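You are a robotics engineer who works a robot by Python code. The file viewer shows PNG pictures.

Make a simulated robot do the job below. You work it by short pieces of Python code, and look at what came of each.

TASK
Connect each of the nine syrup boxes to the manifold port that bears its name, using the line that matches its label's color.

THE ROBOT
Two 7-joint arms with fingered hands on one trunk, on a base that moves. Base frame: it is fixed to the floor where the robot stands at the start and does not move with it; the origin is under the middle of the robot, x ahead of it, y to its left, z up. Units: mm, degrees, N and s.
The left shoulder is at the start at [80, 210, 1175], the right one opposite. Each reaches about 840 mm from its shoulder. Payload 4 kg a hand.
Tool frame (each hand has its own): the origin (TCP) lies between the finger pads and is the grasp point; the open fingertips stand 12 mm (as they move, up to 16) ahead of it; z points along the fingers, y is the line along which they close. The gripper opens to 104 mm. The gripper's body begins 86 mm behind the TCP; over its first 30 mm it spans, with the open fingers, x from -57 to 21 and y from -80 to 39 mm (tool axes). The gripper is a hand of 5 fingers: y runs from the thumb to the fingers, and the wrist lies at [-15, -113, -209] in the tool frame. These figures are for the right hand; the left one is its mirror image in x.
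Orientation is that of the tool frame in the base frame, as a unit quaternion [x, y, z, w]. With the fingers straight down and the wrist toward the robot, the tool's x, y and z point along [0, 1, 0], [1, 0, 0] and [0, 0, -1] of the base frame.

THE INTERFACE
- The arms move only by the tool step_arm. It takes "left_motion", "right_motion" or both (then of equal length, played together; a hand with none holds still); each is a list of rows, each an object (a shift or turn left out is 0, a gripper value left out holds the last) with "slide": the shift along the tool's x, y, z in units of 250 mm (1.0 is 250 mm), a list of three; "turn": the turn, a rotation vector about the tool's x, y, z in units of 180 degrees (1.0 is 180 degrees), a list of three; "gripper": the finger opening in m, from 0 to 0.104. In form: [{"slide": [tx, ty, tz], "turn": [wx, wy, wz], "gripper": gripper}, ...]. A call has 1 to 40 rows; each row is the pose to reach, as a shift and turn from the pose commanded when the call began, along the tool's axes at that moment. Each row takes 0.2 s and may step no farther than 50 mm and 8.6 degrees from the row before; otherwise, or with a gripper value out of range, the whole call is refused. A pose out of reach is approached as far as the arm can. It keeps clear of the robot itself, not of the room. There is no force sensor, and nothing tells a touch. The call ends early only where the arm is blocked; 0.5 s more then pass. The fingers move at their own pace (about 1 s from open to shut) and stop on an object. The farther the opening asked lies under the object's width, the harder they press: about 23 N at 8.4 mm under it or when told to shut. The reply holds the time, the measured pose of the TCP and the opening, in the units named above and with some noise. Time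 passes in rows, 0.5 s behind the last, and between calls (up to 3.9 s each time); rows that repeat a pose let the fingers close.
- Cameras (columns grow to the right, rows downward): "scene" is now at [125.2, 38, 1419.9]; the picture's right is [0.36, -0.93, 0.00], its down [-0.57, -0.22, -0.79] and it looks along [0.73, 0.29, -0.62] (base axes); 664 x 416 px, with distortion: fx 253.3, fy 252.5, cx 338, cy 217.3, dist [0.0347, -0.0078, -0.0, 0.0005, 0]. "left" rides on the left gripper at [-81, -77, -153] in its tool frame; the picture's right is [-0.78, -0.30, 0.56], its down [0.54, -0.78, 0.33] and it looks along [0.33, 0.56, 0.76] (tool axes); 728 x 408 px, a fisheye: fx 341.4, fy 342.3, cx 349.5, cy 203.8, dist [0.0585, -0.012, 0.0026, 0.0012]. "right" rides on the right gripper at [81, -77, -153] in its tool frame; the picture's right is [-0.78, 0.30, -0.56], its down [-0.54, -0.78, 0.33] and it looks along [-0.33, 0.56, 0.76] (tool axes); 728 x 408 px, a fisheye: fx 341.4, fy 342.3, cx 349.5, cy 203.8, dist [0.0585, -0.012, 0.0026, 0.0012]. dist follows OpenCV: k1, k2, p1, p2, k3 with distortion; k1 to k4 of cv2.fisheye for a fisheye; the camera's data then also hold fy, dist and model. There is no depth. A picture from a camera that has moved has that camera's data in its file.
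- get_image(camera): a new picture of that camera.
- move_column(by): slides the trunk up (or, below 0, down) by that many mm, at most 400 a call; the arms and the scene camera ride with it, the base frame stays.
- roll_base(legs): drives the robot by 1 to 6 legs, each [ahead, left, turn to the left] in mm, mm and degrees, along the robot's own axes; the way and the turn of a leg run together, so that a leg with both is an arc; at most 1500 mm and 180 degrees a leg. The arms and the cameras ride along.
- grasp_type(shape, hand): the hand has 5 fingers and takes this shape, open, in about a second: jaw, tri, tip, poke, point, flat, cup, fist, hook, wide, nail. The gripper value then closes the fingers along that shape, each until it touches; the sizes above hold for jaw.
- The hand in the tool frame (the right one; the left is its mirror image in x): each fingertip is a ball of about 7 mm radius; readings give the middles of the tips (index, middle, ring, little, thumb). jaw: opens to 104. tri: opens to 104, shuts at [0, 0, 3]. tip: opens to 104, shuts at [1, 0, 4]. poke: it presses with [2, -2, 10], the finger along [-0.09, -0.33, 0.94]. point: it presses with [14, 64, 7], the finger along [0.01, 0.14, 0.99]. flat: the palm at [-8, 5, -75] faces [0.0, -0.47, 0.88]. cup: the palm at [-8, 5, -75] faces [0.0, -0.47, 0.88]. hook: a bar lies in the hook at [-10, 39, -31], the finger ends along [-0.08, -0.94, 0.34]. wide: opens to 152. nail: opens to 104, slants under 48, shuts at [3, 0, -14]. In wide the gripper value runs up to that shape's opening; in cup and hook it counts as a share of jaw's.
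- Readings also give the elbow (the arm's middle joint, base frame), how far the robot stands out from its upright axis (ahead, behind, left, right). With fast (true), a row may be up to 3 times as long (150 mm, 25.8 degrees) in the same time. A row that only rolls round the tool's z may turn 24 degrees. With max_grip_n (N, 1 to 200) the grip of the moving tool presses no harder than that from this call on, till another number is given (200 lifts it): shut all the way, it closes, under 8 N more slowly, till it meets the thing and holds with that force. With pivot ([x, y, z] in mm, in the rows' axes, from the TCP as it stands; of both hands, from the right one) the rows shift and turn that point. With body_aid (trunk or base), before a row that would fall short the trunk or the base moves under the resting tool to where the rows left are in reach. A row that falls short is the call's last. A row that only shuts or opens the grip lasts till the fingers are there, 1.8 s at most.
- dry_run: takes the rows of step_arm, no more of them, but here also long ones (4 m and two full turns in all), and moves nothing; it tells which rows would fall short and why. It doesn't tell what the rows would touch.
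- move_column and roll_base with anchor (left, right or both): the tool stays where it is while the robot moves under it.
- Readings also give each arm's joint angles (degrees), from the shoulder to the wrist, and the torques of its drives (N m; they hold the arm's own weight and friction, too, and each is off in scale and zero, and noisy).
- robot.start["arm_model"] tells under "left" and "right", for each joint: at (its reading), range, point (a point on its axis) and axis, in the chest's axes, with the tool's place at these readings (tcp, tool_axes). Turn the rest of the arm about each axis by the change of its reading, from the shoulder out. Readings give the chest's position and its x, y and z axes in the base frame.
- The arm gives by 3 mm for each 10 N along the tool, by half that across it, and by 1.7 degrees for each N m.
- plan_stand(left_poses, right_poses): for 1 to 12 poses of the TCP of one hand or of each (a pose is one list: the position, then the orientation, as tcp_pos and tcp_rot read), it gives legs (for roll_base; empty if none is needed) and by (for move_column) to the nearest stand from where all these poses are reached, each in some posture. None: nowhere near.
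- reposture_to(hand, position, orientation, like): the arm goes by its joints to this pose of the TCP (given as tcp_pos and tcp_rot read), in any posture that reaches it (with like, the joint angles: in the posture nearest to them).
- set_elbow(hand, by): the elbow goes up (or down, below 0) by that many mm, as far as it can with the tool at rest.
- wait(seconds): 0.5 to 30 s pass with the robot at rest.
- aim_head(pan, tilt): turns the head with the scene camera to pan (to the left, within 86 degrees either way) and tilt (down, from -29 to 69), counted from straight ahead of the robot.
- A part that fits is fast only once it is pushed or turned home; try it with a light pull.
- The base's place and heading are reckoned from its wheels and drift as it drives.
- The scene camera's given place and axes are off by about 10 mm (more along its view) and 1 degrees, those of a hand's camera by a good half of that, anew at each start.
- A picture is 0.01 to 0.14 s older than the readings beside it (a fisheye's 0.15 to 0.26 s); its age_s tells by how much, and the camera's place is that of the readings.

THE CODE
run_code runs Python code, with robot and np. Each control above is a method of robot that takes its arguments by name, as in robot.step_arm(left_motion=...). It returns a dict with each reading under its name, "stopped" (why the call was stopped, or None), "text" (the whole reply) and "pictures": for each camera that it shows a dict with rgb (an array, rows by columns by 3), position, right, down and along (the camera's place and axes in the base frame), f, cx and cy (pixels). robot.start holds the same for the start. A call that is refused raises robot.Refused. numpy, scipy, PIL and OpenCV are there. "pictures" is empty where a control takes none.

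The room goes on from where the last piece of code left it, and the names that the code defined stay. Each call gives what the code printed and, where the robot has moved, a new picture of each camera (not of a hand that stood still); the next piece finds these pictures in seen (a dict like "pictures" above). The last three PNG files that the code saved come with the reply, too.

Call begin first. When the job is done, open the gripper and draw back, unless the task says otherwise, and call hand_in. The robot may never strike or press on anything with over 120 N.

Request:
begin()

```text
The code runs in /workdir/runs/start0.
clock: 0.0
left_tcp_pos: [455.2, 380.0, 1194.7]
left_tcp_rot: [0.707, 0.707, -0.001, 0.001]
left_gripper_width: 103.7
left_shape: jaw
left_fingertips: [[-6.7, 57.6, 2.3], [11.4, 58.9, 4.7], [28.7, 59.4, 0.4], [42.8, 57.3, -18.9], [0.5, -59.2, 1.7]]
left_joint angles: [61.0, 87.4, -29.5, 91.1, 69.2, -115.4, 14.1]
left_joint torques: [-0.92, 12.53, 3.11, -0.43, 0.07, 0.83, -0.26]
left_elbow: [214.3, 476.5, 1143.4]
right_tcp_pos: [511.1, -53.4, 1174.0]
right_tcp_rot: [0.707, 0.707, 0.0, -0.001]
right_gripper_width: 103.6
right_shape: jaw
right_fingertips: [[6.2, 58.9, 2.9], [-10.9, 59.3, 3.4], [-27.7, 58.7, -0.2], [-43.7, 56.6, -18.3], [0.3, -58.5, 2.3]]
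right_joint angles: [-46.5, 83.2, 28.3, 88.1, -54.7, -115.4, -14.4]
right_joint torques: [0.41, 13.09, -2.23, 0.18, 0.21, 0.69, -0.02]
right_elbow: [277.9, 8.8, 1123.5]
trunk travel left (down, up): [-550.0, 290.0]
robot x, y, heading: [0.6, -2.8, -0.2]
stands out: [588.0, 270.0, 547.0, 299.0]
chest position: [2.7, 1.2, 1175.6]
chest axes: [[1.0, 0.0, -0.0026], [0.0, 1.0, -0.0017], [0.0026, 0.0017, 1.0]]
head pan, tilt: [21.2, 37.8]
at 0 s; pictures: scene, right, left
```

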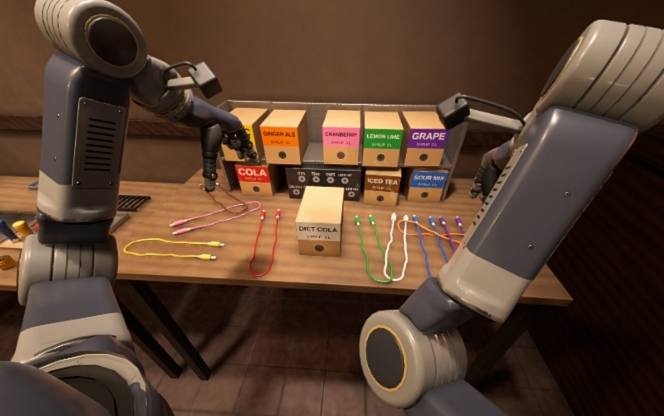

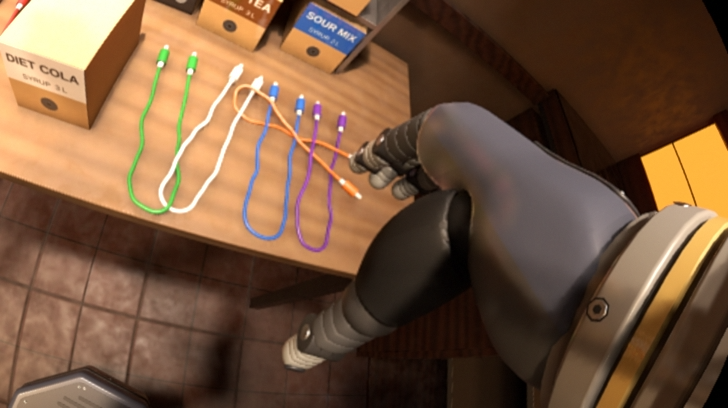

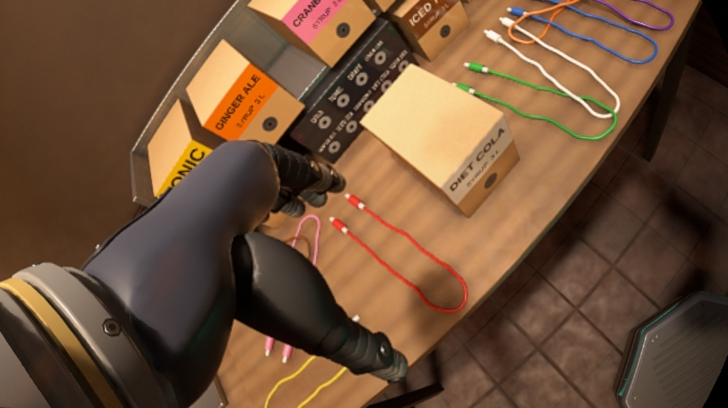

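```python
import cv2, json
from PIL import Image
s=robot.start
print(s.keys())
for k,p in s['pictures'].items():
    print(k,{a:(b if a!='rgb' else b.shape) for a,b in p.items()})
print(json.dumps(s['arm_model'],default=lambda o:o.tolist()))
def save(p,name,scale=2,box=None):
    im=p['rgb'] if isinstance(p,dict) else p
    if box is not None:
        x0,y0,x1,y1=box; im=im[y0:y1,x0:x1]
    im=cv2.resize(np.ascontiguousarray(im),None,fx=scale,fy=scale,interpolation=cv2.INTER_CUBIC)
    Image.fromarray(im).save(name)
save(s['pictures']['scene'],'a.png',4,(110,90,490,300))
```

```text
dict_keys(['stopped', 'text', 'clock', 'left_tcp_pos', 'left_tcp_rot', 'left_gripper_width', 'left_shape', 'left_fingertips', 'left_joint angles', 'left_joint torques', 'left_elbow', 'right_tcp_pos', 'right_tcp_rot', 'right_gripper_width', 'right_shape', 'right_fingertips', 'right_joint angles', 'right_joint torques', 'right_elbow', 'trunk travel left (down, up)', 'robot x, y, heading', 'stands out', 'chest position', 'chest axes', 'head pan, tilt', 'pictures', 'arm_model'])
scene {'position': array([ 125.2,   38. , 1419.9]), 'right': array([ 3.624e-01, -9.320e-01,  6.000e-04]), 'down': array([-0.5735, -0.2235, -0.7881]), 'along': array([ 0.7347,  0.2852, -0.6156]), 'f': 253.3, 'cx': 338.0, 'cy': 217.3, 'fy': 252.5, 'dist': array([ 0.0347, -0.0078, -0.    ,  0.0005,  0.    ]), 'model': 'radial', 'age_s': 0.024, 'rgb': (416, 664, 3)}
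right {'position': array([ 435.6,   27.6, 1328.6]), 'right': array([ 0.2973, -0.7755,  0.5569]), 'down': array([-0.7768, -0.5356, -0.3313]), 'along': array([ 0.5552, -0.3342, -0.7616]), 'f': 341.4, 'cx': 349.5, 'cy': 203.8, 'fy': 342.3, 'dist': array([ 0.0585, -0.012 ,  0.0026,  0.0012]), 'model': 'fisheye', 'age_s': 0.22, 'rgb': (408, 728, 3)}
left {'position': array([ 379.5,  298.7, 1347.6]), 'right': array([-0.296 , -0.7765, -0.5564]), 'down': array([-0.7776,  0.534 , -0.3316]), 'along': array([ 0.5547,  0.3345, -0.7619]), 'f': 341.4, 'cx': 349.5, 'cy': 203.8, 'fy': 342.3, 'dist': array([ 0.0585, -0.012 ,  0.0026,  0.0012]), 'model': 'fisheye', 'age_s': 0.178, 'rgb': (408, 728, 3)}
{"left": {"at": [61.0, 87.44, -29.48, 91.07, 69.24, -115.4, 14.11], "range": [[-107.0, 107.0], [-66.0, 124.0], [-147.0, 147.0], [2.0, 147.0], [-164.0, 164.0], [-115.0, 115.0], [-172.0, 172.0]], "point": [[76.8, 207.9, 70.6], [77.0, 208.0, 0.6], [120.6, 286.7, -3.1], [213.4, 474.3, -29.4], [245.6, 435.6, 54.8], [334.9, 390.2, 232.5], [377.3, 390.4, 176.7]], "axis": [[-0.0026, -0.0017, 1.0], [0.8747, -0.4847, 0.0014], [-0.4844, -0.8739, 0.042], [0.752, -0.4404, -0.4905], [-0.438, 0.2222, -0.8711], [-0.1942, -0.9695, -0.1497], [-0.605, -0.0018, 0.7962]], "slides": [false, false, false, false, false, false, false], "tcp": [449.2, 375.7, 23.7], "tool_axes": [[0.0001, 1.0, 0.0023], [1.0, -0.0001, 0.004], [0.004, 0.0023, -1.0]]}, "right": {"at": [-46.51, 83.17, 28.3, 88.07, -54.68, -115.43, -14.43], "range": [[-107.0, 107.0], [-66.0, 124.0], [-147.0, 147.0], [2.0, 147.0], [-164.0, 164.0], [-115.0, 115.0], [-172.0, 172.0]], "point": [[76.8, -212.1, 69.9], [77.0, -212.0, -0.1], [138.5, -147.1, -10.5], [273.8, 9.2, -52.4], [302.3, -27.1, 34.1], [391.4, -73.5, 211.7], [433.8, -73.4, 155.9]], "axis": [[0.0026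, 0.0017, -1.0], [0.7255, -0.6882, 0.0007], [0.6836, 0.7206, -0.116], [0.6012, -0.6461, -0.4703], [0.4367, -0.2272, 0.8705], [-0.1984, -0.9681, -0.1532], [0.605, 0.002, -0.7962]], "slides": [false, false, false, false, false, false, false], "tcp": [505.7, -58.0, 3.0], "tool_axes": [[0.0, 1.0, 0.0025], [1.0, 0.0, 0.004], [0.004, 0.0025, -1.0]]}}
at 0 s; pictures: a.png
```

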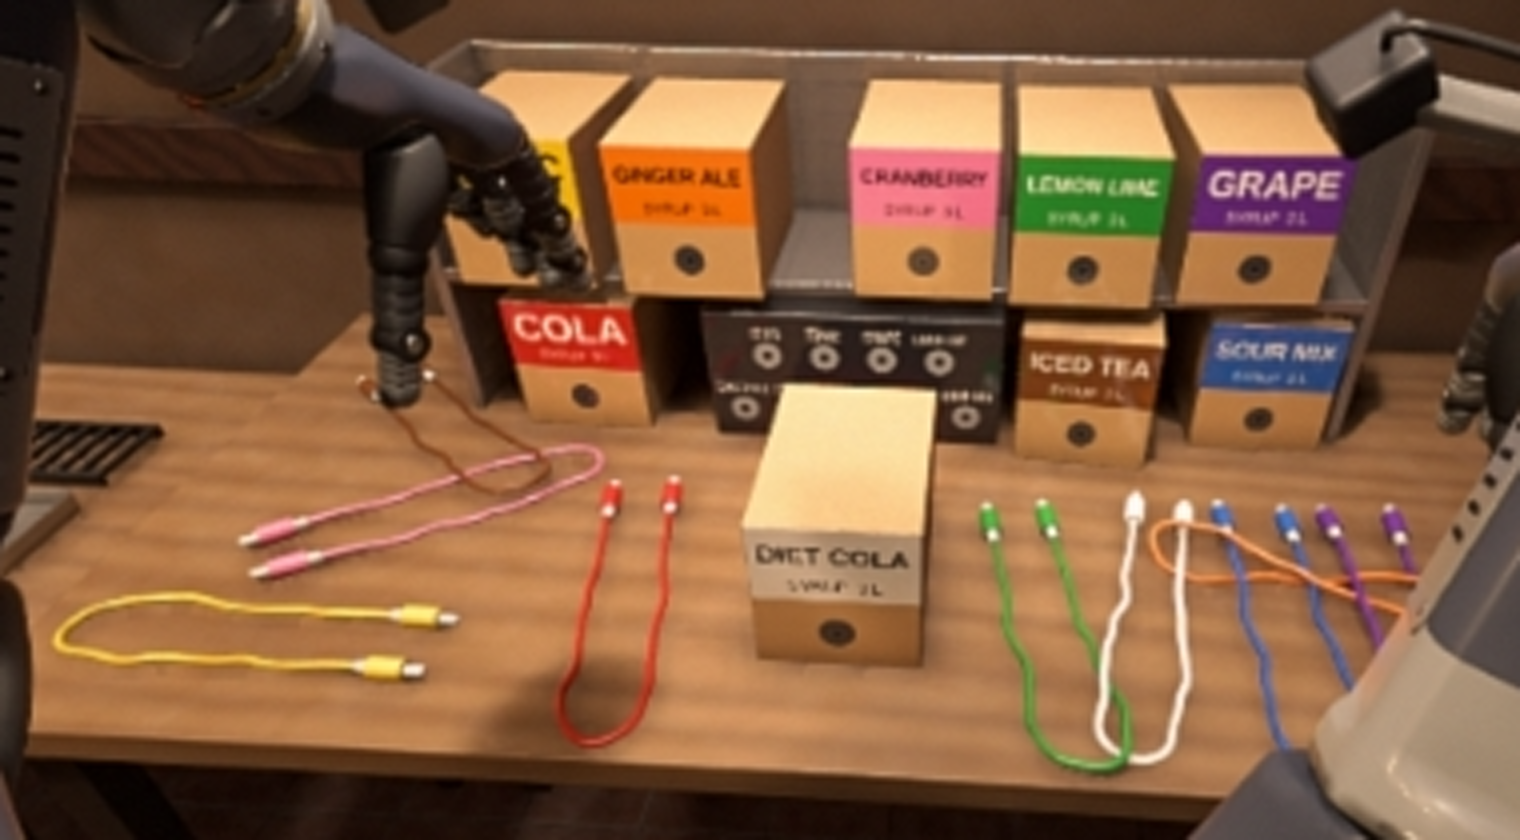

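```python
import time
lib = r'''
import numpy as np, cv2
from PIL import Image
from scipy.spatial.transform import Rotation as Rot
np.set_printoptions(precision=2,suppress=True,linewidth=160)
def Kof(p): return np.array([[p['f'],0,p['cx']],[0,p.get('fy',p['f']),p['cy']],[0,0,1.]])
def Rof(p):
    M=np.array([p['right'],p['down'],p['along']],float).T
    u,_,vt=np.linalg.svd(M); return u@vt
def raycam(p,uv):
    uv=np.array(uv,float).reshape(-1,1,2)
    if p['model']=='fisheye':
        x=(uv[:,0,0]-p['cx'])/p['f']; y=(uv[:,0,1]-p['cy'])/p['fy']
        td=np.hypot(x,y); t=td.copy(); k=p['dist']
        for _ in range(20):
            t=td/(1+k[0]*t**2+k[1]*t**4+k[2]*t**6+k[3]*t**8)
        s=np.sin(t)/np.maximum(td,1e-9)
        return np.stack([x*s,y*s,np.cos(t)],1)
    n=cv2.undistortPointsIter(uv,Kof(p),np.array(p['dist'],float),None,None,(3,50,1e-9)).reshape(-1,2)
    d=np.c_[n,np.ones(len(n))]; return d/np.linalg.norm(d,axis=1,keepdims=True)
def ray(p,uv):
    d=raycam(p,uv)@Rof(p).T
    return d[0] if np.ndim(uv)==1 else d
def projcam(p,c):
    c=np.atleast_2d(c)
    if p['model']=='fisheye':
        r=np.hypot(c[:,0],c[:,1]); t=np.arctan2(r,c[:,2]); k=p['dist']
        td=t*(1+k[0]*t**2+k[1]*t**4+k[2]*t**6+k[3]*t**8)
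        s=td/np.maximum(r,1e-9)
        return np.stack([p['f']*c[:,0]*s+p['cx'],p['fy']*c[:,1]*s+p['cy']],1)
    x=c[:,0]/c[:,2]; y=c[:,1]/c[:,2]; r2=x*x+y*y; k1,k2,p1,p2,k3=p['dist']
    g=1+k1*r2+k2*r2*r2+k3*r2**3
    xd=x*g+2*p1*x*y+p2*(r2+2*x*x); yd=y*g+p1*(r2+2*y*y)+2*p2*x*y
    o=np.stack([p['f']*xd+p['cx'],p['fy']*yd+p['cy']],1)
    o[(c[:,2]<=0)|(r2>4)]=-1e4
    return o
def proj(p,X):
    X=np.array(X,float); c=(np.atleast_2d(X)-p['position'])@Rof(p)
    o=projcam(p,c); return o[0] if X.ndim==1 else o
def onplane(p,uv,P0,n):
    d=np.atleast_2d(ray(p,uv)); n=np.array(n,float)
    t=((np.array(P0,float)-p['position'])@n)/(d@n); o=p['position']+d*t[:,None]
    return o[0] if np.ndim(uv)==1 else o
def onz(p,uv,z): return onplane(p,uv,[0,0,z],[0,0,1])
def tri(obs):
    A=np.zeros((3,3)); b=np.zeros(3)
    for p,uv in obs:
        d=ray(p,uv); M=np.eye(3)-np.outer(d,d); A+=M; b+=M@p['position']
    X=np.linalg.solve(A,b)
    return X,[np.round(proj(p,X)-np.array(uv),1).tolist() for p,uv in obs]
def save(p,name,scale=2,box=None,pts=None,grid=0,gamma=1):
    im=p['rgb'] if isinstance(p,dict) else p
    x0=y0=0
    if box is not None:
        x0,y0,x1,y1=[int(v) for v in box]; x0=max(x0,0); y0=max(y0,0); im=im[y0:y1,x0:x1]
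    if gamma!=1: im=(255*(im/255.)**gamma).astype(np.uint8)
    im=cv2.resize(np.ascontiguousarray(im),None,fx=scale,fy=scale,interpolation=cv2.INTER_CUBIC)
    if grid:
        h,w=im.shape[:2]
        for gx in range((x0//grid+1)*grid,x0+int(w/scale),grid):
            X=int((gx-x0+.5)*scale); cv2.line(im,(X,0),(X,8),(0,255,255),1); cv2.putText(im,str(gx),(X-12,20),0,.4,(0,255,255),1)
            for gy in range((y0//grid+1)*grid,y0+int(h/scale),grid):
                cv2.drawMarker(im,(X,int((gy-y0+.5)*scale)),(0,255,255),0,5,1)
        for gy in range((y0//grid+1)*grid,y0+int(h/scale),grid):
            Y=int((gy-y0+.5)*scale); cv2.putText(im,str(gy),(0,Y+4),0,.4,(0,255,255),1)
    if pts is not None:
        for q in np.atleast_2d(pts):
            cv2.drawMarker(im,(int((q[0]-x0+.5)*scale),int((q[1]-y0+.5)*scale)),(0,255,0),0,11,1)
    if name: Image.fromarray(im).save(name)
    return im
'''
open('lib1.py','w').write(lib); exec(lib)
P0=s['pictures']
sc,rr,ll=P0['scene'],P0['right'],P0['left']
print('diet port',tri([(sc,(319,248)),(rr,(49,104)),(ll,(490,181))]))
print('iced port',tri([(sc,(380,198)),(rr,(229,26)),(ll,(446,30))]))
print('sour port',tri([(sc,(424.5,194.5)),(rr,(313,51))]))
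print('ginger port',tri([(sc,(282,155)),(ll,(270,124))]))
print('cran port',tri([(sc,(341,155)),(ll,(343,30))]))
print('green1',tri([(sc,(357.3,220)),(rr,(163,56)),(ll,(464,88))]))
print('green2',tri([(sc,(371.5,219.3)),(rr,(192,63)),(ll,(476,68))]))
print('red1',tri([(sc,(262.7,213.7)),(ll,(338,225))]))
print('red2',tri([(sc,(278,213)),(ll,(354,201))]))
print('diet corner',tri([(sc,(340,255)),(rr,(89,127)),(ll,(519,159))]))
```

```text
diet port (array([600.45, 283.07, 898.  ]), [[-0.3, -2.0], [1.0, 5.4], [-1.3, 0.8]])
iced port (array([907.29, 177.46, 906.59]), [[-0.3, -1.1], [0.2, 2.4], [-0.2, 0.5]])
sour port (array([1049.61,   29.73,  867.1 ]), [[-0.8, -0.3], [1.1, 1.2]])
ginger port (array([ 807.78,  505.75, 1058.24]), [[0.0, -0.0], [0.0, 0.1]])
cran port (array([ 902.9 ,  329.31, 1046.6 ]), [[-0.1, 0.2], [-0.2, -0.4]])
green1 (array([786.78, 224.2 , 879.56]), [[-0.2, -1.3], [-0.2, 3.8], [-1.1, -0.0]])
green2 (array([813.98, 181.77, 874.4 ]), [[-0.4, -1.2], [0.1, 3.6], [-0.9, -0.1]])
red1 (array([693.34, 540.44, 881.02]), [[0.5, -0.2], [-0.2, 1.1]])
red2 (array([718.95, 495.29, 878.52]), [[0.4, -0.2], [-0.1, 0.9]])
diet corner (array([618.68, 226.17, 871.49]), [[-1.0, -1.8], [1.3, 5.5], [-1.3, -0.2]])
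at 0 s; pictures: none, as the robot has not moved
```

```python
lib2=r'''
def ortho(p,O,ex,ey,xr,yr,res=1.0,name=None,grid=50,gamma=1):
    # image columns along ex (xr), rows along ey (yr); O origin
    O=np.array(O,float);ex=np.array(ex,float);ey=np.array(ey,float)
    xs=np.arange(xr[0],xr[1],res*np.sign(xr[1]-xr[0])); ys=np.arange(yr[0],yr[1],res*np.sign(yr[1]-yr[0]))
    G=O+xs[None,:,None]*ex+ys[:,None,None]*ey
    uv=proj(p,G.reshape(-1,3)).reshape(len(ys),len(xs),2).astype(np.float32)
    im=cv2.remap(np.ascontiguousarray(p['rgb']),uv[...,0],uv[...,1],cv2.INTER_CUBIC)
    if gamma!=1: im=(255*(im/255.)**gamma).astype(np.uint8)
    if grid:
        gxs=[g for g in range(int(min(xr))//grid*grid,int(max(xr))+1,grid) if min(xr)<=g<=max(xr)]
        gys=[g for g in range(int(min(yr))//grid*grid,int(max(yr))+1,grid) if min(yr)<=g<=max(yr)]
        for g in gxs:
            X=int(round(abs(g-xr[0])/res)); cv2.putText(im,str(g),(X-12,12),0,.4,(0,255,255),1)
            for h in gys:
                cv2.drawMarker(im,(X,int(round(abs(h-yr[0])/res))),(0,255,255),0,5,1)
        for h in gys: cv2.putText(im,str(h),(0,int(round(abs(h-yr[0])/res))+4),0,.4,(0,255,255),1)
    if name: Image.fromarray(im).save(name)
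    return im
'''
exec(lib2)
ortho(sc,[0,0,872],[0,1,0],[1,0,0],(1200,-500),(1400,100),1.3,'a.png',100)
```

```text
at 0 s; pictures: a.png
```

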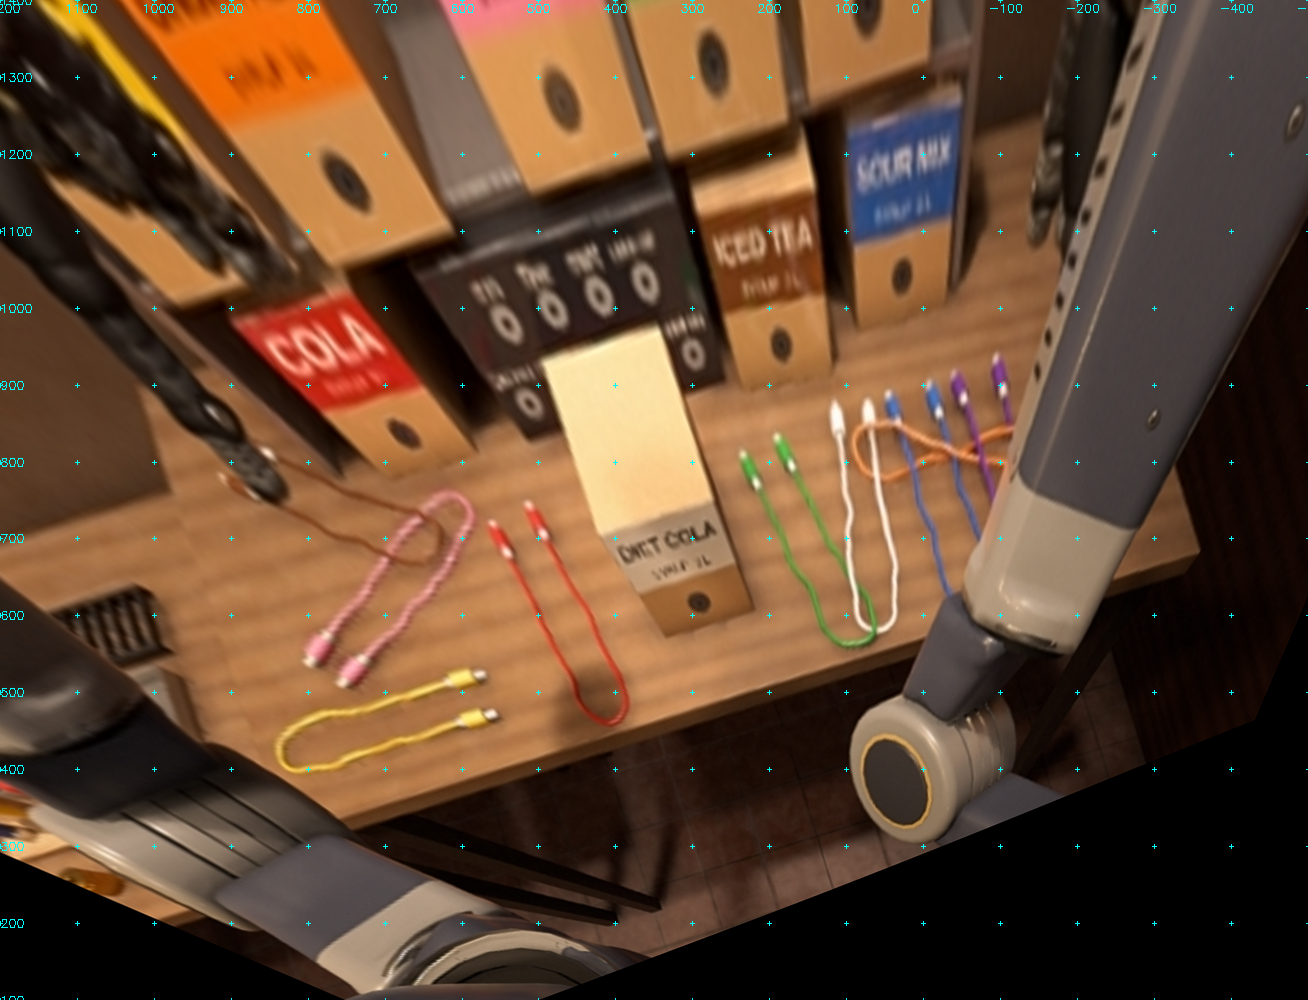

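```python
ims=[]
for pan,tilt in [(60,45),(20,65),(-30,50)]:
    r=robot.aim_head(pan=pan,tilt=tilt)
    if not r['pictures']: r=robot.get_image(camera='scene')
    ims.append(r['pictures']['scene'])
for i,p in enumerate(ims): save(p,f'v{i}.png',2,gamma=0.6)
print(r['text'])
```

```text
taken
at 4 s; pictures: scene, v0.png, v1.png, v2.png
```

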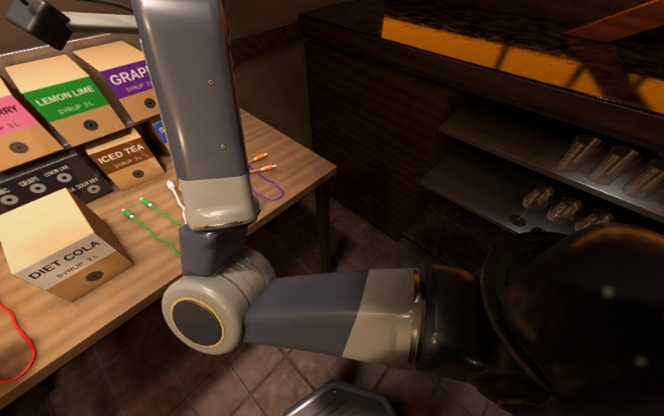

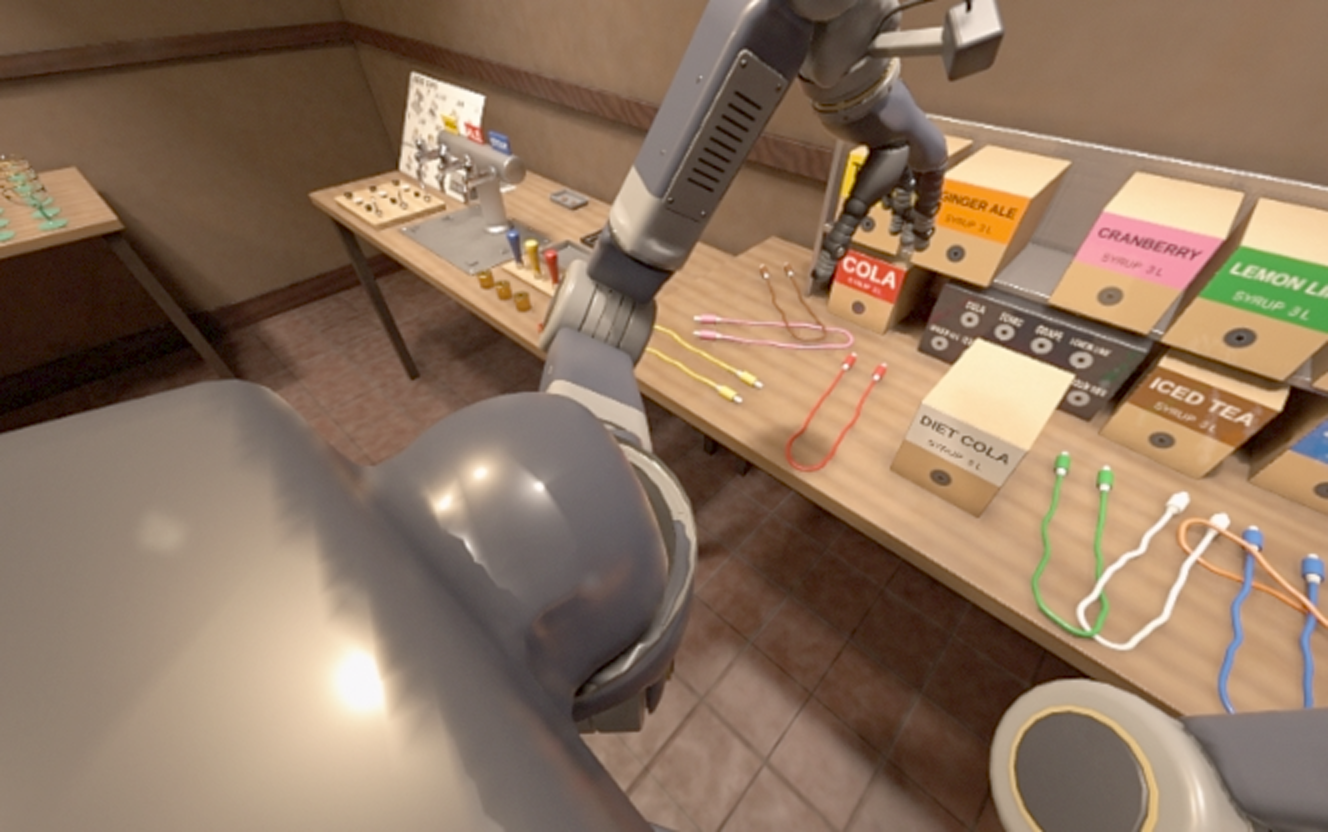

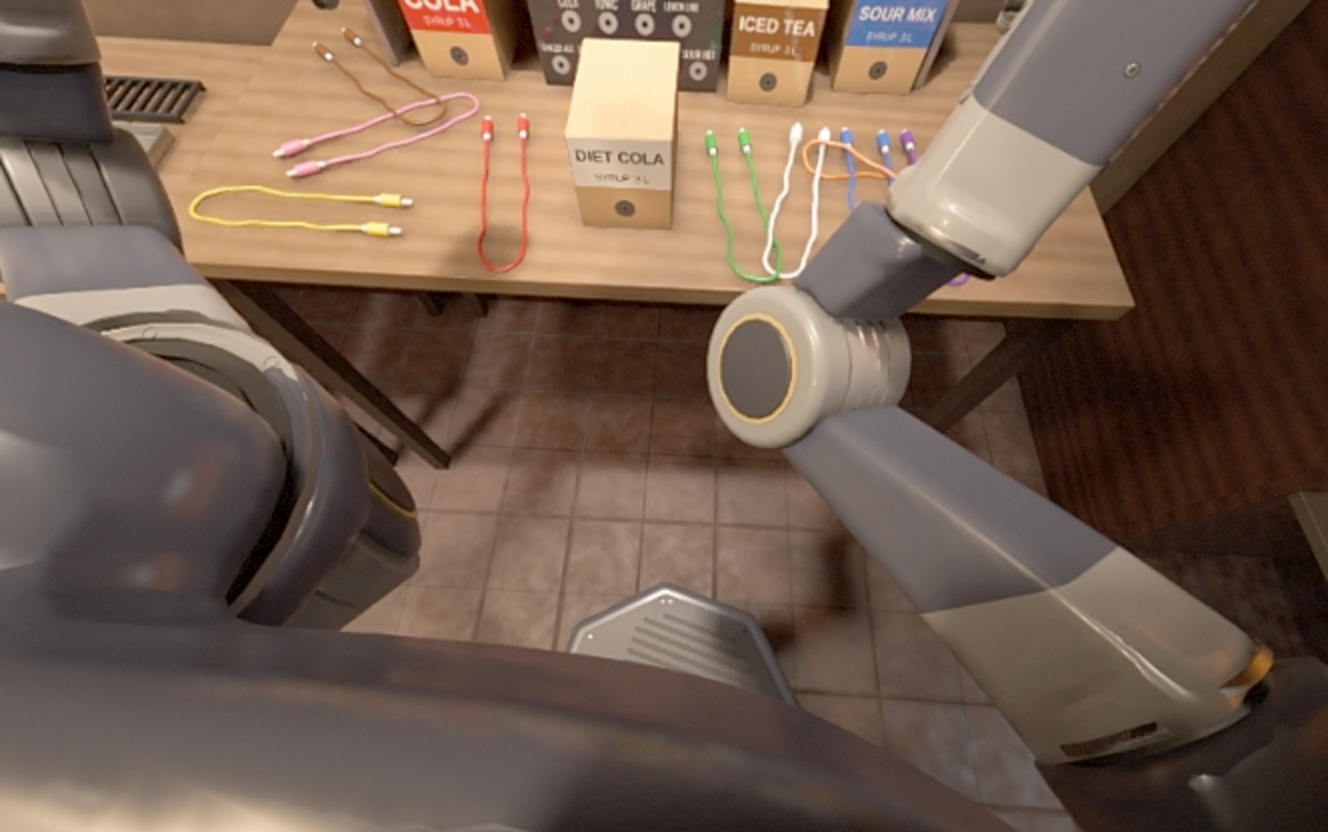

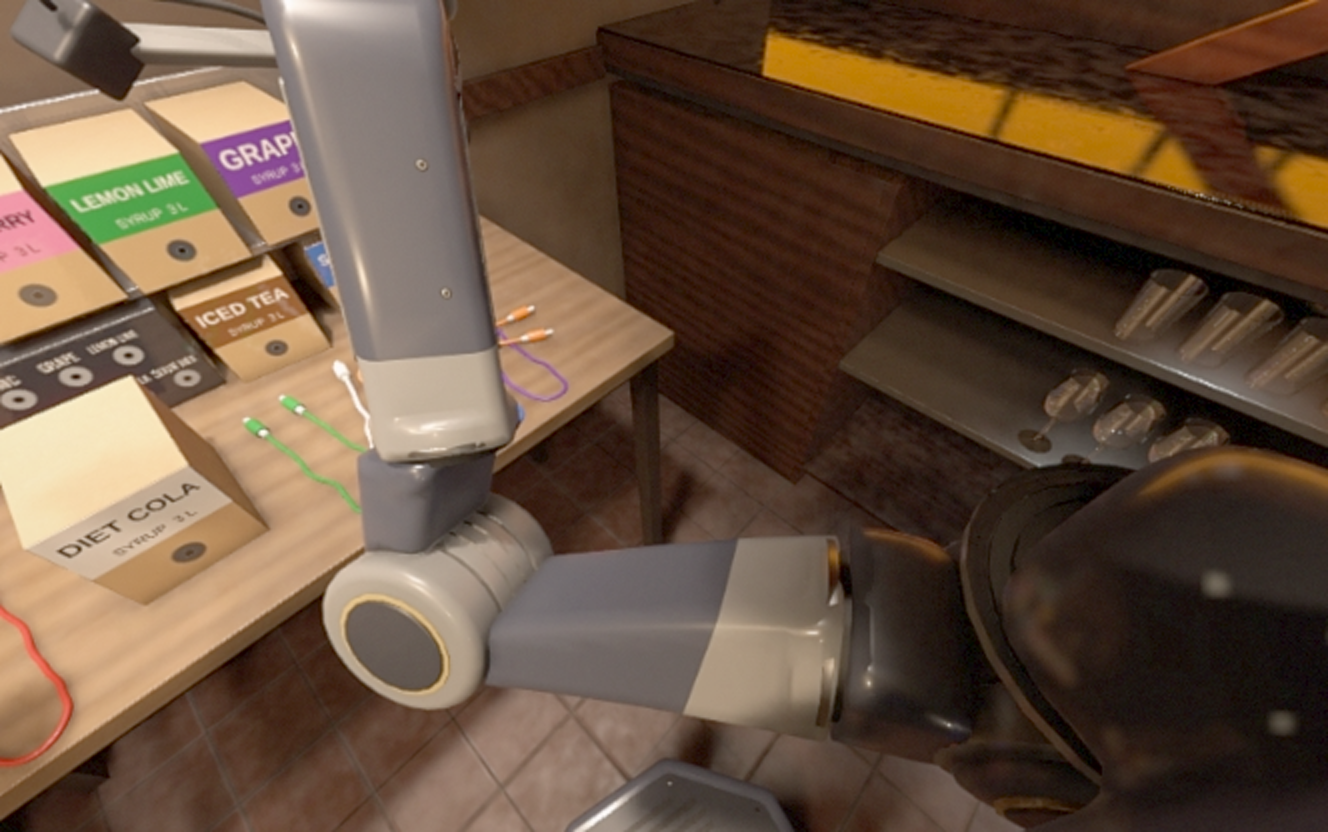

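```python
r=robot.move_column(by=120)
r=robot.roll_base(legs=[[0,0,18.9],[190,100,0]])
print(r['text'])
r=robot.aim_head(pan=0,tilt=45)
```

```text
clock: 9.9
left_tcp_pos: [462.9, 660.5, 1314.0]
left_tcp_rot: [0.586, 0.81, -0.002, -0.001]
left_gripper_width: 103.7
left_shape: jaw
left_fingertips: [[-6.7, 57.6, 2.3], [11.4, 58.9, 4.7], [28.7, 59.4, 0.4], [42.8, 57.3, -18.9], [0.5, -59.2, 1.7]]
left_joint angles: [60.9, 87.5, -29.4, 91.0, 69.3, -115.5, 14.1]
left_joint torques: [-0.36, 12.99, 3.22, -0.16, 0.15, 0.74, -0.2]
left_elbow: [205.3, 674.0, 1265.1]
right_tcp_pos: [652.5, 265.8, 1294.0]
right_tcp_rot: [0.585, 0.811, -0.002, 0.0]
right_gripper_width: 103.6
right_shape: jaw
right_fingertips: [[6.2, 58.9, 2.9], [-10.9, 59.3, 3.4], [-27.7, 58.7, -0.2], [-43.7, 56.6, -18.3], [0.3, -58.5, 2.3]]
right_joint angles: [-46.5, 83.3, 28.3, 88.0, -54.8, -115.6, -14.5]
right_joint torques: [0.24, 12.9, -2.35, 0.51, 0.14, 0.61, -0.07]
right_elbow: [406.5, 251.3, 1241.3]
trunk travel left (down, up): [-669.0, 171.0]
robot x, y, heading: [149.3, 155.7, 18.4]
stands out: [589.0, 270.0, 547.0, 299.0]
chest position: [152.4, 159.7, 1294.5]
chest axes: [[0.9494, 0.314, -0.0034], [-0.314, 0.9494, -0.002], [0.0026, 0.003, 1.0]]
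head pan, tilt: [-30.1, 50.0]
at 11 s; pictures: scene, right, left
```

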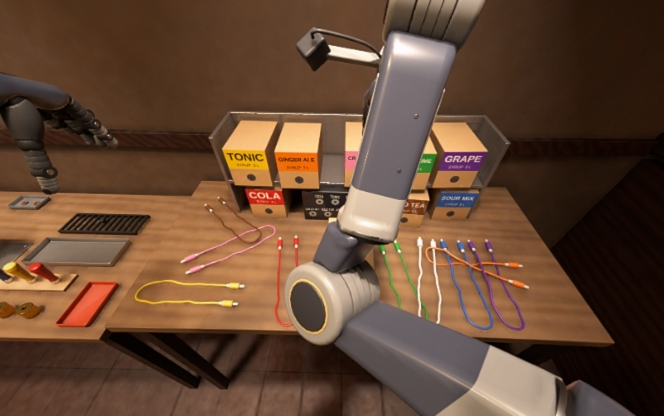

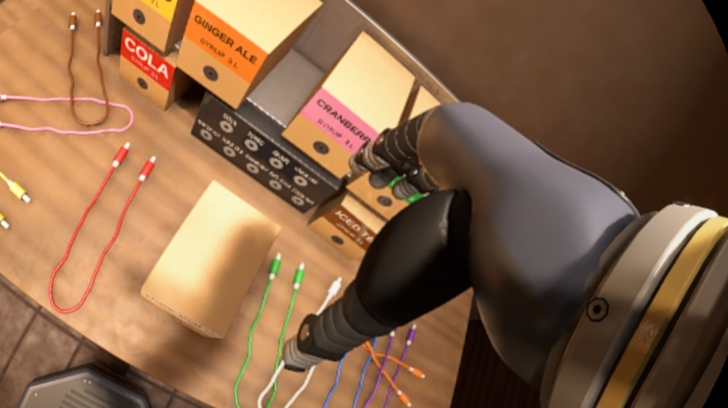

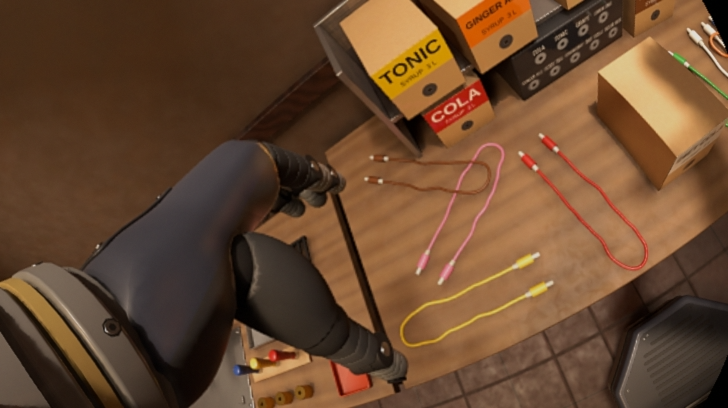

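```python
lib3=r'''
from scipy.optimize import least_squares
H0=18.6
RT=Rot.from_euler('z',H0,degrees=True).as_matrix()
def toT(p): return RT.T@np.array(p,float)
def toB(p): return RT@np.array(p,float)
def Rx(a): return Rot.from_euler('x',a,degrees=True).as_matrix()
def Ry(a): return Rot.from_euler('y',a,degrees=True).as_matrix()
def Rz(a): return Rot.from_euler('z',a,degrees=True).as_matrix()
def unit(v): v=np.array(v,float); return v/np.linalg.norm(v)
def ang(A,B): return np.degrees(Rot.from_matrix(A.T@B).magnitude())
def picT(p):
    q=dict(p)
    for k in ('position','right','down','along'): q[k]=toT(p[k])
    return q
class S: pass
st=S(); st.r=None; st.cmd={}; st.pics={}; st.log=[]
def upd(r):
    if 'left_tcp_pos' in r: st.r=r
    for k,p in (r.get('pictures') or {}).items(): st.pics[k]=picT(p)
    if r.get('stopped'): print('STOPPED:',r['stopped'])
    return r
def meas(h,r=None):
    r=r or st.r
    return toT(r[h+'_tcp_pos']), RT.T@Rot.from_quat(r[h+'_tcp_rot']).as_matrix()
def sync(h=None):
    for k in ([h] if h else ['left','right']): st.cmd[k]=meas(k)
def joints(h): return np.array(st.r[h+'_joint angles'])
def chest():
    return toT(st.r['chest position']), RT.T@np.array(st.r['chest axes']).T
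AM=robot.start['arm_model']
_AM={h:{k:np.array(AM[h][k],float) for k in ('at','range','point','axis','tcp','tool_axes')} for h in AM}
def _rot(a,t):
    K=np.array([[0,-a[2],a[1]],[a[2],0,-a[0]],[-a[1],a[0],0]]); return np.eye(3)+np.sin(t)*K+(1-np.cos(t))*K@K
def fk(h,q,ch=None,full=False):
    m=_AM[h]; cp,cR=ch or chest(); R=cR.copy(); t=cp.copy(); pts=[]; axs=[]
    for i in range(7):
        a=m['axis'][i]/np.linalg.norm(m['axis'][i]); p=m['point'][i]
        pts.append(R@p+t); axs.append(R@a)
        Ri=_rot(a,np.radians(q[i]-m['at'][i])); t=t+R@(p-Ri@p); R=R@Ri
    P=R@m['tcp']+t; Rt=R@m['tool_axes'].T
    return (P,Rt,np.array(pts),np.array(axs)) if full else (P,Rt)
def ik(h,P,R,q0,ch=None,w=0.02,it=60,qref=None):
    m=_AM[h]; q=np.array(q0,float); lo,hi=m['range'][:,0]+1,m['range'][:,1]-1
    for k in range(it):
        p,Rt,pts,axs=fk(h,q,ch,True)
        e=np.r_[P-p,Rot.from_matrix(R@Rt.T).as_rotvec()*200]
        if np.linalg.norm(e)<0.3 and (qref is None or k>25): break
        J=np.r_[np.cross(axs,p-pts).T,axs.T*200]
        Ji=J.T@np.linalg.inv(J@J.T+np.eye(6)*25)
        dq=Ji@e
        if qref is not None and k<25: dq+=(np.eye(7)-Ji@J)@np.radians(qref-q)*0.3
        n=np.abs(dq).max()
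        if n>0.35: dq*=0.35/n
        q=np.clip(q+np.degrees(dq),lo,hi)
    return q,np.linalg.norm(e)
def iks(h,P,R,ch=None,n=40,seed=0):
    m=_AM[h]; rng=np.random.default_rng(seed); out=[]
    for _ in range(n):
        q,e=ik(h,P,R,rng.uniform(m['range'][:,0]*.8,m['range'][:,1]*.8),ch)
        if e<1:
            marg=np.minimum(q-m['range'][:,0],m['range'][:,1]-q).min()
            out.append((marg,q,fk(h,q,ch,True)[2][3]))
    return sorted(out,key=lambda o:-o[0])
def interp(P0,R0,P1,R1,step=40,astep=7.5,nmin=1):
    n=int(max(nmin,np.ceil(np.linalg.norm(P1-P0)/step),np.ceil(ang(R0,R1)/astep)))
    rv=Rot.from_matrix(R0.T@R1).as_rotvec()
    return [(P0+(P1-P0)*k/n,R0@Rot.from_rotvec(rv*k/n).as_matrix()) for k in range(1,n+1)]
def torows(h,poses,g=None):
    P0,R0=st.cmd[h]; rows=[]
    for i,ps in enumerate(poses):
        row={'slide':(R0.T@(ps[0]-P0)/250).tolist(),'turn':(Rot.from_matrix(R0.T@ps[1]).as_rotvec()/np.pi).tolist()}
        gg=ps[2] if len(ps)>2 else g
        if gg is not None: row['gripper']=gg/1000
        rows.append(row)
    return rows
def play(h,poses,g=None,**kw):
    ok=True
    while poses and ok:
        k=1
        while k<min(40,len(poses)) and ang(st.cmd[h][1],poses[k][1])<170: k+=1
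        part,poses=poses[:k],poses[k:]
        r=upd(robot.step_arm(**{h+'_motion':torows(h,part,g)},**kw))
        st.cmd[h]=(np.array(part[-1][0],float),part[-1][1]); P,R=meas(h)
        e=np.linalg.norm(P-st.cmd[h][0]); a=ang(R,st.cmd[h][1])
        if r.get('stopped') or e>8 or a>4:
            print('!! deviation',h,round(e,1),round(a,1),'at',P); print(r['text'].split('clock')[0]); ok=False
            if r.get('stopped'): sync(h)
    return ok
def go(h,P=None,R=None,g=None,step=40,astep=7.5,hold=0,**kw):
    P0,R0=st.cmd[h]; P=P0 if P is None else np.array(P,float); R=R0 if R is None else R
    ps=interp(P0,R0,P,R,step,astep); ps+=[ps[-1]]*hold
    return play(h,ps,g,**kw)
def via(h,wps,g=None,step=40,astep=7.5,**kw):
    P0,R0=st.cmd[h]; ps=[]
    for P,R in wps:
        P=P0 if P is None else np.array(P,float); R=R0 if R is None else R
        ps+=interp(P0,R0,P,R,step,astep); P0,R0=P,R
    return play(h,ps,g,**kw)
def rel(h,d,**kw): return go(h,st.cmd[h][0]+np.array(d,float),**kw)
def grip(h,g,**kw):
    ok=play(h,[st.cmd[h]],g,**kw); return st.r[h+'_gripper_width']
def dry(h,wps):
    P0,R0=st.cmd[h]; ps=[]
    for P,R in wps:
        P=P0 if P is None else np.array(P,float); R=R0 if R is None else R
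        ps+=interp(P0,R0,P,R,100,20); P0,R0=P,R
    return robot.dry_run(**{h+'_motion':torows(h,ps)})['text']
def repost(h,P,R,like=None):
    kw={} if like is None else {'like':[float(x) for x in like]}
    r=upd(robot.reposture_to(hand=h,position=toB(P).tolist(),orientation=Rot.from_matrix(RT@R).as_quat().tolist(),**kw)); sync(h); return r
def pic(c):
    r=robot.get_image(camera=c); upd(r); p=st.pics[c]
    if c!='scene': p['tcp']=meas(c); p['cmd']=st.cmd.get(c)
    return p
def show(h):
    P,R=meas(h); print(h,'P',P,'cmdErr',P-st.cmd[h][0],'aErr',np.degrees(Rot.from_matrix(R@st.cmd[h][1].T).as_rotvec()),'w',st.r[h+'_gripper_width'],'q',joints(h),'elb',toT(st.r[h+'_elbow']))
def plugR(h,tilt,yaw=0,roll=0):
    # plug axis along +u (turned by yaw); hand leans back by tilt from the vertical; roll about the plug axis
    R0=np.array([[1,0,0],[0,-1,0],[0,0,-1.]]).T if h=='right' else np.array([[-1,0,0],[0,1,0],[0,0,-1.]]).T
    return Rz(yaw)@Rx(roll)@Ry(-tilt)@R0
'''
exec(lib3)
for i in range(3):
    r=upd(robot.wait(seconds=0.5)); print(r['right_tcp_pos'],r['right_tcp_rot'],r['chest position'])
sync()
for h in ('left','right'):
    P,R=fk(h,joints(h)); print(P,meas(h)[0],ang(R,meas(h)[1]))
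print(chest())
print(plugR('right',40))
r=robot.get_image(camera='right'); print(r.keys())
for h,v in (('right',-100),('left',300)):
    print(h)
    for o in iks(h,np.array([800,v,1050.]),plugR(h,40))[:12]: print(round(o[0]),o[1],o[2])
```

```text
[651.0, 264.2, 1295.7] [0.585, 0.811, -0.001, 0.001] [151.2, 158.1, 1294.1]
[651.0, 264.2, 1295.7] [0.585, 0.811, -0.001, 0.001] [151.2, 158.1, 1294.1]
[651.0, 264.2, 1295.7] [0.585, 0.811, -0.001, 0.001] [151.2, 158.1, 1294.1]
[ 644.98  474.73 1316.41] [ 648.57  476.84 1315.7 ] 0.1902701885550954
[ 699.     40.96 1296.32] [ 701.27   42.76 1295.7 ] 0.13168706532712915
(array([ 193.73,  101.62, 1294.1 ]), array([[ 1.  ,  0.01,  0.  ],
       [-0.01,  1.  ,  0.  ],
       [-0.  , -0.  ,  1.  ]]))
[[ 0.77  0.    0.64]
 [ 0.   -1.    0.  ]
 [ 0.64  0.   -0.77]]
dict_keys(['stopped', 'text', 'taken', 'pictures'])
right
46 [-60.53  59.9   75.82  85.17 -88.07 -55.71  92.53] [ 380.35  122.03 1139.46]
45 [-61.93  67.04  84.34  85.17 -96.18 -48.47  92.87] [ 382.93  141.06 1175.28]
45 [ -62.02   76.36   94.55   85.16 -108.43  -39.36   95.74] [ 390.26  155.77 1224.91]
45 [ -62.18   73.25   91.21   85.17 -104.03  -42.35   94.41] [ 387.33  152.14 1208.06]
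38 [ -60.42   85.74  104.71   85.17 -124.92  -30.83  103.16] [ 402.    158.62 1276.94]
34 [-59.17  89.82 109.27  85.19  45.61  27.54 -71.31] [ 408.47  155.84 1299.78]
34 [-40.43  38.32  33.    85.18 -61.5  -81.03  99.87] [ 394.72    8.97 1048.4 ]
34 [-39.74  38.05  31.9   85.18 -60.99 -81.48 100.12] [ 395.34    6.34 1047.45]
32 [-37.17  37.13  27.91  85.22 120.86  83.04 -79.  ] [ 397.57   -3.09 1044.33]
30 [-34.    36.24  23.07  85.18 -56.98 -84.83 102.14] [ 400.45  -14.1  1041.33]
23 [-18.72  34.35   0.75  85.2  -47.29 -91.95 107.67] [ 414.47  -62.26 1035.23]
22 [-52.96 101.94 124.81  85.17   3.35  21.73 -41.36] [ 433.05  130.74 1367.38]
left
47 [-60.29  59.97  76.33  85.85 -87.95 -55.39  92.03] [ 381.25   75.41 1140.01]
45 [-61.6   66.86  84.45  85.85 -95.65 -48.4   92.31] [ 383.84   57.1  1174.6 ]
45 [ -61.72   75.78   94.06   85.87 -107.03  -39.75   94.79] [ 390.79   42.7  1221.93]
45 [ -61.85   72.75   90.89   85.84 -102.94  -42.58   93.65] [ 388.     46.42 1205.61]
38 [ -59.97   86.02  105.07   85.84 -124.85  -30.29  102.79] [ 403.65   39.43 1278.69]
34 [-58.72  90.03 109.53  85.84  45.73  27.07 -71.63] [ 410.05   42.29 1301.16]
34 [-39.87  37.89  32.99  85.85 -61.24 -81.19  99.61] [ 395.46  190.5  1047.12]
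33 [-39.3   37.67  32.09  85.85 -60.82 -81.56  99.81] [ 395.96  192.65 1046.35]
32 [-37.2   36.89  28.8   85.88 120.67  82.87 -79.44] [ 397.69  200.42 1043.71]
30 [-33.67  35.89  23.48  85.85 -56.96 -84.82 101.79] [ 400.89  212.58 1040.37]
23 [-17.97  33.94   0.69  85.87 -47.21 -92.06 107.43] [ 415.04  261.63 1034.1 ]
22 [-52.54 102.04 124.81  85.83   3.36  21.27 -41.37] [ 434.5    67.4  1368.08]
at 13 s; pictures: scene
```

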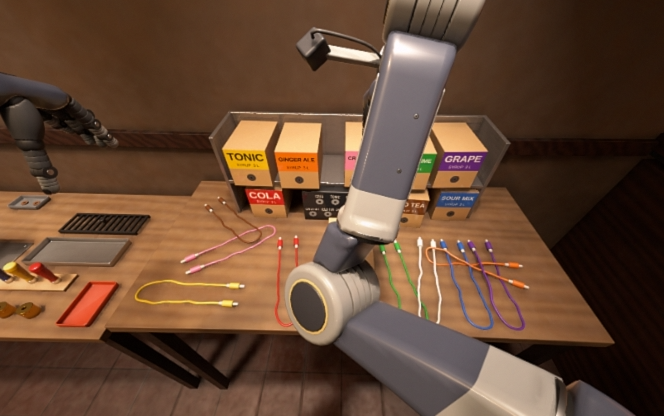

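```python
def sols(h,P,R,ch=None,n=40):
    o=iks(h,np.array(P,float),R,ch,n)
    sg=-1 if h=='right' else 1
    o=sorted(o,key=lambda a:-sg*a[2][1]); last=None
    for a in o:
        if last is None or np.abs(a[1]-last).max()>25: print(round(a[0]),a[1].round(),a[2].round()); last=a[1]
for tilt,roll in ((40,0),(40,35),(60,35)):
    for P in ([780,-100,880],[900,100,950]):
        print(tilt,roll,P); sols('right',P,plugR('right',tilt,0,roll))
```

```text
40 0 [780, -100, 880]
1 [  22.   61. -109.   71. -163.   88.   -5.] [ 506. -230. 1152.]
1 [  14.   74. -128.   71.   38.  -81. -171.] [ 548. -200. 1224.]
26 [ 20.  32. -65.  71. -24. -86. 146.] [ 404. -180. 1034.]
13 [ 16.  28. -56.  71. 151.  84. -37.] [ 391. -164. 1024.]
1 [   4.   84. -146.   71. -125.   70.   19.] [ 568. -144. 1278.]
34 [  7.  24. -39.  71. -37. -81. 138.] [ 374. -137. 1013.]
25 [  1.  22. -30.  71. 139.  79. -45.] [ 367. -123. 1010.]
40 [-14.  20.  -7.  71. -48. -75. 131.] [ 354.  -93. 1006.]
45 [-32.  21.  19.  71. -56. -70. 127.] [ 343.  -58. 1007.]
41 [-35.  21.  23.  71. 123.  69. -54.] [ 341.  -52. 1008.]
49 [-49.  25.  45.  71. -65. -63. 123.] [ 335.  -16. 1017.]
44 [-63.  43.  85.  71. -89. -45. 118.] [ 343.   78. 1072.]
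1 [-42.  84. 146.  71. -49.  25.  16.] [ 486.   98. 1278.]
4 [ -44.   82.  143.   71.  137.  -23. -168.] [ 478.  105. 1271.]
44 [ -63.   52.   98.   71. -104.  -35.  119.] [ 361.  110. 1112.]
19 [-53.  74. 128.  71.   5.  19. -20.] [ 435.  130. 1223.]
33 [-59.  65. 114.  71.  46.  24. -48.] [ 398.  133. 1173.]
40 0 [900, 100, 950]
40 35 [780, -100, 880]
18 [  41.   69. -114.   81. -146.   55.    2.] [ 468. -312. 1192.]
1 [  38.   75. -121.   81.   38.  -51. -171.] [ 489. -305. 1226.]
1 [  47.   43.  -87.   81. -163.   66.  -25.] [ 394. -275. 1075.]
1 [  22.   91. -146.   81. -133.   35.   33.] [ 542. -236. 1316.]
29 [ 43.  32. -70.  81.   8. -69. 143.] [ 367. -228. 1035.]
45 [ 22.  20. -34.  81.  -4. -69. 127.] [ 346. -155. 1007.]
48 [-25.  19.  29.  81. -16. -67. 111.] [ 341.  -68. 1005.]
2 [-32.  21.  39.  81. 162.  66. -72.] [ 342.  -52. 1008.]
51 [-41.  25.  54.  81. -22. -64. 102.] [ 346.  -23. 1017.]
10 [-47.  30.  65.  81. 154.  62. -84.] [ 352.    4. 1029.]
2 [-29.  90. 145.  81. -39. -17.  10.] [ 526.   45. 1312.]
8 [ -33.   87.  139.   81.  136.   21. -158.] [ 514.   65. 1294.]
22 [-42.  78. 125.  81. -48. -30.  42.] [ 479.   98. 1240.]
40 35 [900, 100, 950]
20 [  -5.   68.  -76.   38. -144.   66.  -15.] [ 546. -107. 1176.]
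15 [ -9.  60. -50.  39.  15. -69. 157.] [ 524.  -87. 1135.]
6 [ -12.   89. -141.   38.  -83.   46.   -4.] [ 566.  -62. 1302.]
21 [-15.  56. -29.  39.  -1. -70. 151.] [ 505.  -60. 1114.]
1 [-22.  55.  -6.  38. 163.  69. -36.] [ 486.  -26. 1104.]
37 [-36.  58.  36.  39. -47. -63. 133.] [ 461.   42. 1120.]
1 [-36.  89. 146.  38.  14.  32. -35.] [ 508.   71. 1308.]
36 [-44.  68.  77.  38. -80. -51. 126.] [ 456.   94. 1178.]
24 [-41.  84. 123.  39.  48.  36. -48.] [ 485.   98. 1272.]
32 [ -43.   81.  115.   38. -122.  -38.  130.] [ 478.  103. 1257.]
37 [-45.  73.  90.  39. -93. -47. 126.] [ 461.  103. 1204.]
60 35 [780, -100, 880]
1 [  48.   41. -100.   82.   -7.  -63. -171.] [ 387. -274. 1071.]
1 [  19.   82. -146.   82. -157.   55.   64.] [ 548. -222. 1269.]
5 [ 47.  22. -77.  82. -19. -58. 167.] [ 327. -203. 1014.]
19 [ 21.  11. -36.  82. -26. -53. 153.] [ 301. -136.  996.]
11 [ 13.  10. -26.  82. 153.  53. -29.] [ 299. -127.  995.]
13 [-13.   9.   4.  82. 151.  51. -34.] [ 295. -104.  995.]
28 [-25.   9.  18.  82. -29. -50. 144.] [294. -93. 995.]
15 [-46.  11.  44.  82. 149.  48. -41.] [292. -69. 997.]
43 [-64.  19.  72.  82. -34. -43. 128.] [ 294.  -20. 1009.]
1 [-38.  82. 146.  82.  27. -23. -31.] [ 500.   81. 1269.]
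1 [ -38.   82.  146.   82. -153.   23.  149.] [ 499.   81. 1269.]
4 [-40.  80. 143.  82.  24. -22. -24.] [ 490.   91. 1260.]
15 [-49.  72. 132.  82.   7. -19.   9.] [ 449.  118. 1216.]
33 [-61.  55. 114.  82. -25. -22.  68.] [ 375.  118. 1130.]
18 [-51.  70. 129.  82.   2. -19.  19.] [ 437.  122. 1204.]
29 [-59.  60. 118.  82. -19. -21.  56.] [ 392.  124. 1151.]
21 [-53.  68. 126.  82.  -4. -19.  28.] [ 425.  124. 1190.]
1 [ -58.   61.  119.   82.  163.   20. -129.] [ 397.  125. 1158.]
22 [-54.  67. 125.  82.  -6. -19.  32.] [ 422.  125. 1186.]
60 35 [900, 100, 950]
1 [  -8.   64.  -83.   41. -163.   66.   15.] [ 538.  -95. 1159.]
1 [ -10.   58.  -66.   41.    4.  -67. -171.] [ 520.  -88. 1129.]
22 [ -12.   79. -125.   41.   54.  -57. -150.] [ 564.  -67. 1250.]
1 [-17.  51. -37.  41. 163.  66.  -1.] [ 487.  -60. 1093.]
1 [ -18.   85. -146.   41. -107.   50.   35.] [ 559.  -32. 1284.]
20 [-27.  48.  -7.  41. 144.  62. -10.] [ 457.  -19. 1077.]
8 [-38.  49.  22.  41. -55. -56. 164.] [ 434.   25. 1082.]
13 [-47.  54.  51.  41. -75. -49. 159.] [ 419.   71. 1107.]
1 [-42.  85. 146.  41. -24.  27.  19.] [ 486.   98. 1284.]
1 [ -42.   85.  146.   41.  156.  -27. -161.] [ 486.   98. 1284.]
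1 [-42.  85. 146.  41. -24.  27.  18.] [ 485.   98. 1284.]
13 [ -52.   63.   82.   41. -103.  -38.  159.] [ 420.  111. 1157.]
18 [-47.  81. 129.  41.   6.  26.   4.] [ 463.  117. 1258.]
39 [-52.  66.  90.  41.  67.  35. -20.] [ 423.  118. 1174.]
11 [ -52.   67.   91.   41. -114.  -35.  161.] [ 424.  119. 1177.]
27 [-49.  78. 120.  41.  23.  27.  -4.] [ 451.  123. 1239.]
at 13 s; pictures: none, as the robot has not moved
```

```python
qn=np.array([15,25,-25,90,-20,-70,130.])
for h,P,roll in (('right',[680,-170,1200],20),('left',[680,370,1200],-20)):
    R=plugR(h,35,0,roll)
    q,e=ik(h,np.array(P,float),R,qn,qref=qn); print(h,q,e,fk(h,q,None,True)[2][3])
    try:
        r=repost(h,P,R,q); show(h)
    except robot.Refused as ex: print(ex)
```

```text
right [ -26.     59.03   31.18  113.69  -55.2  -114.     59.69] 23.64831102812606 [ 488.93    6.3  1125.11]
right P [ 681.24 -168.8  1200.1 ] cmdErr [0. 0. 0.] aErr [0. 0. 0.] w 103.6 q [-49.   81.2  60.5 114.3 -78.3 -89.   46.8] elb [ 449.02  121.53 1241.5 ]
left [ -25.57   58.48   31.72  114.35  -55.02 -114.     59.36] 22.34321243034343 [ 489.4   192.12 1125.74]
it found no way there; nothing moved
at 15 s; pictures: scene, right
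```

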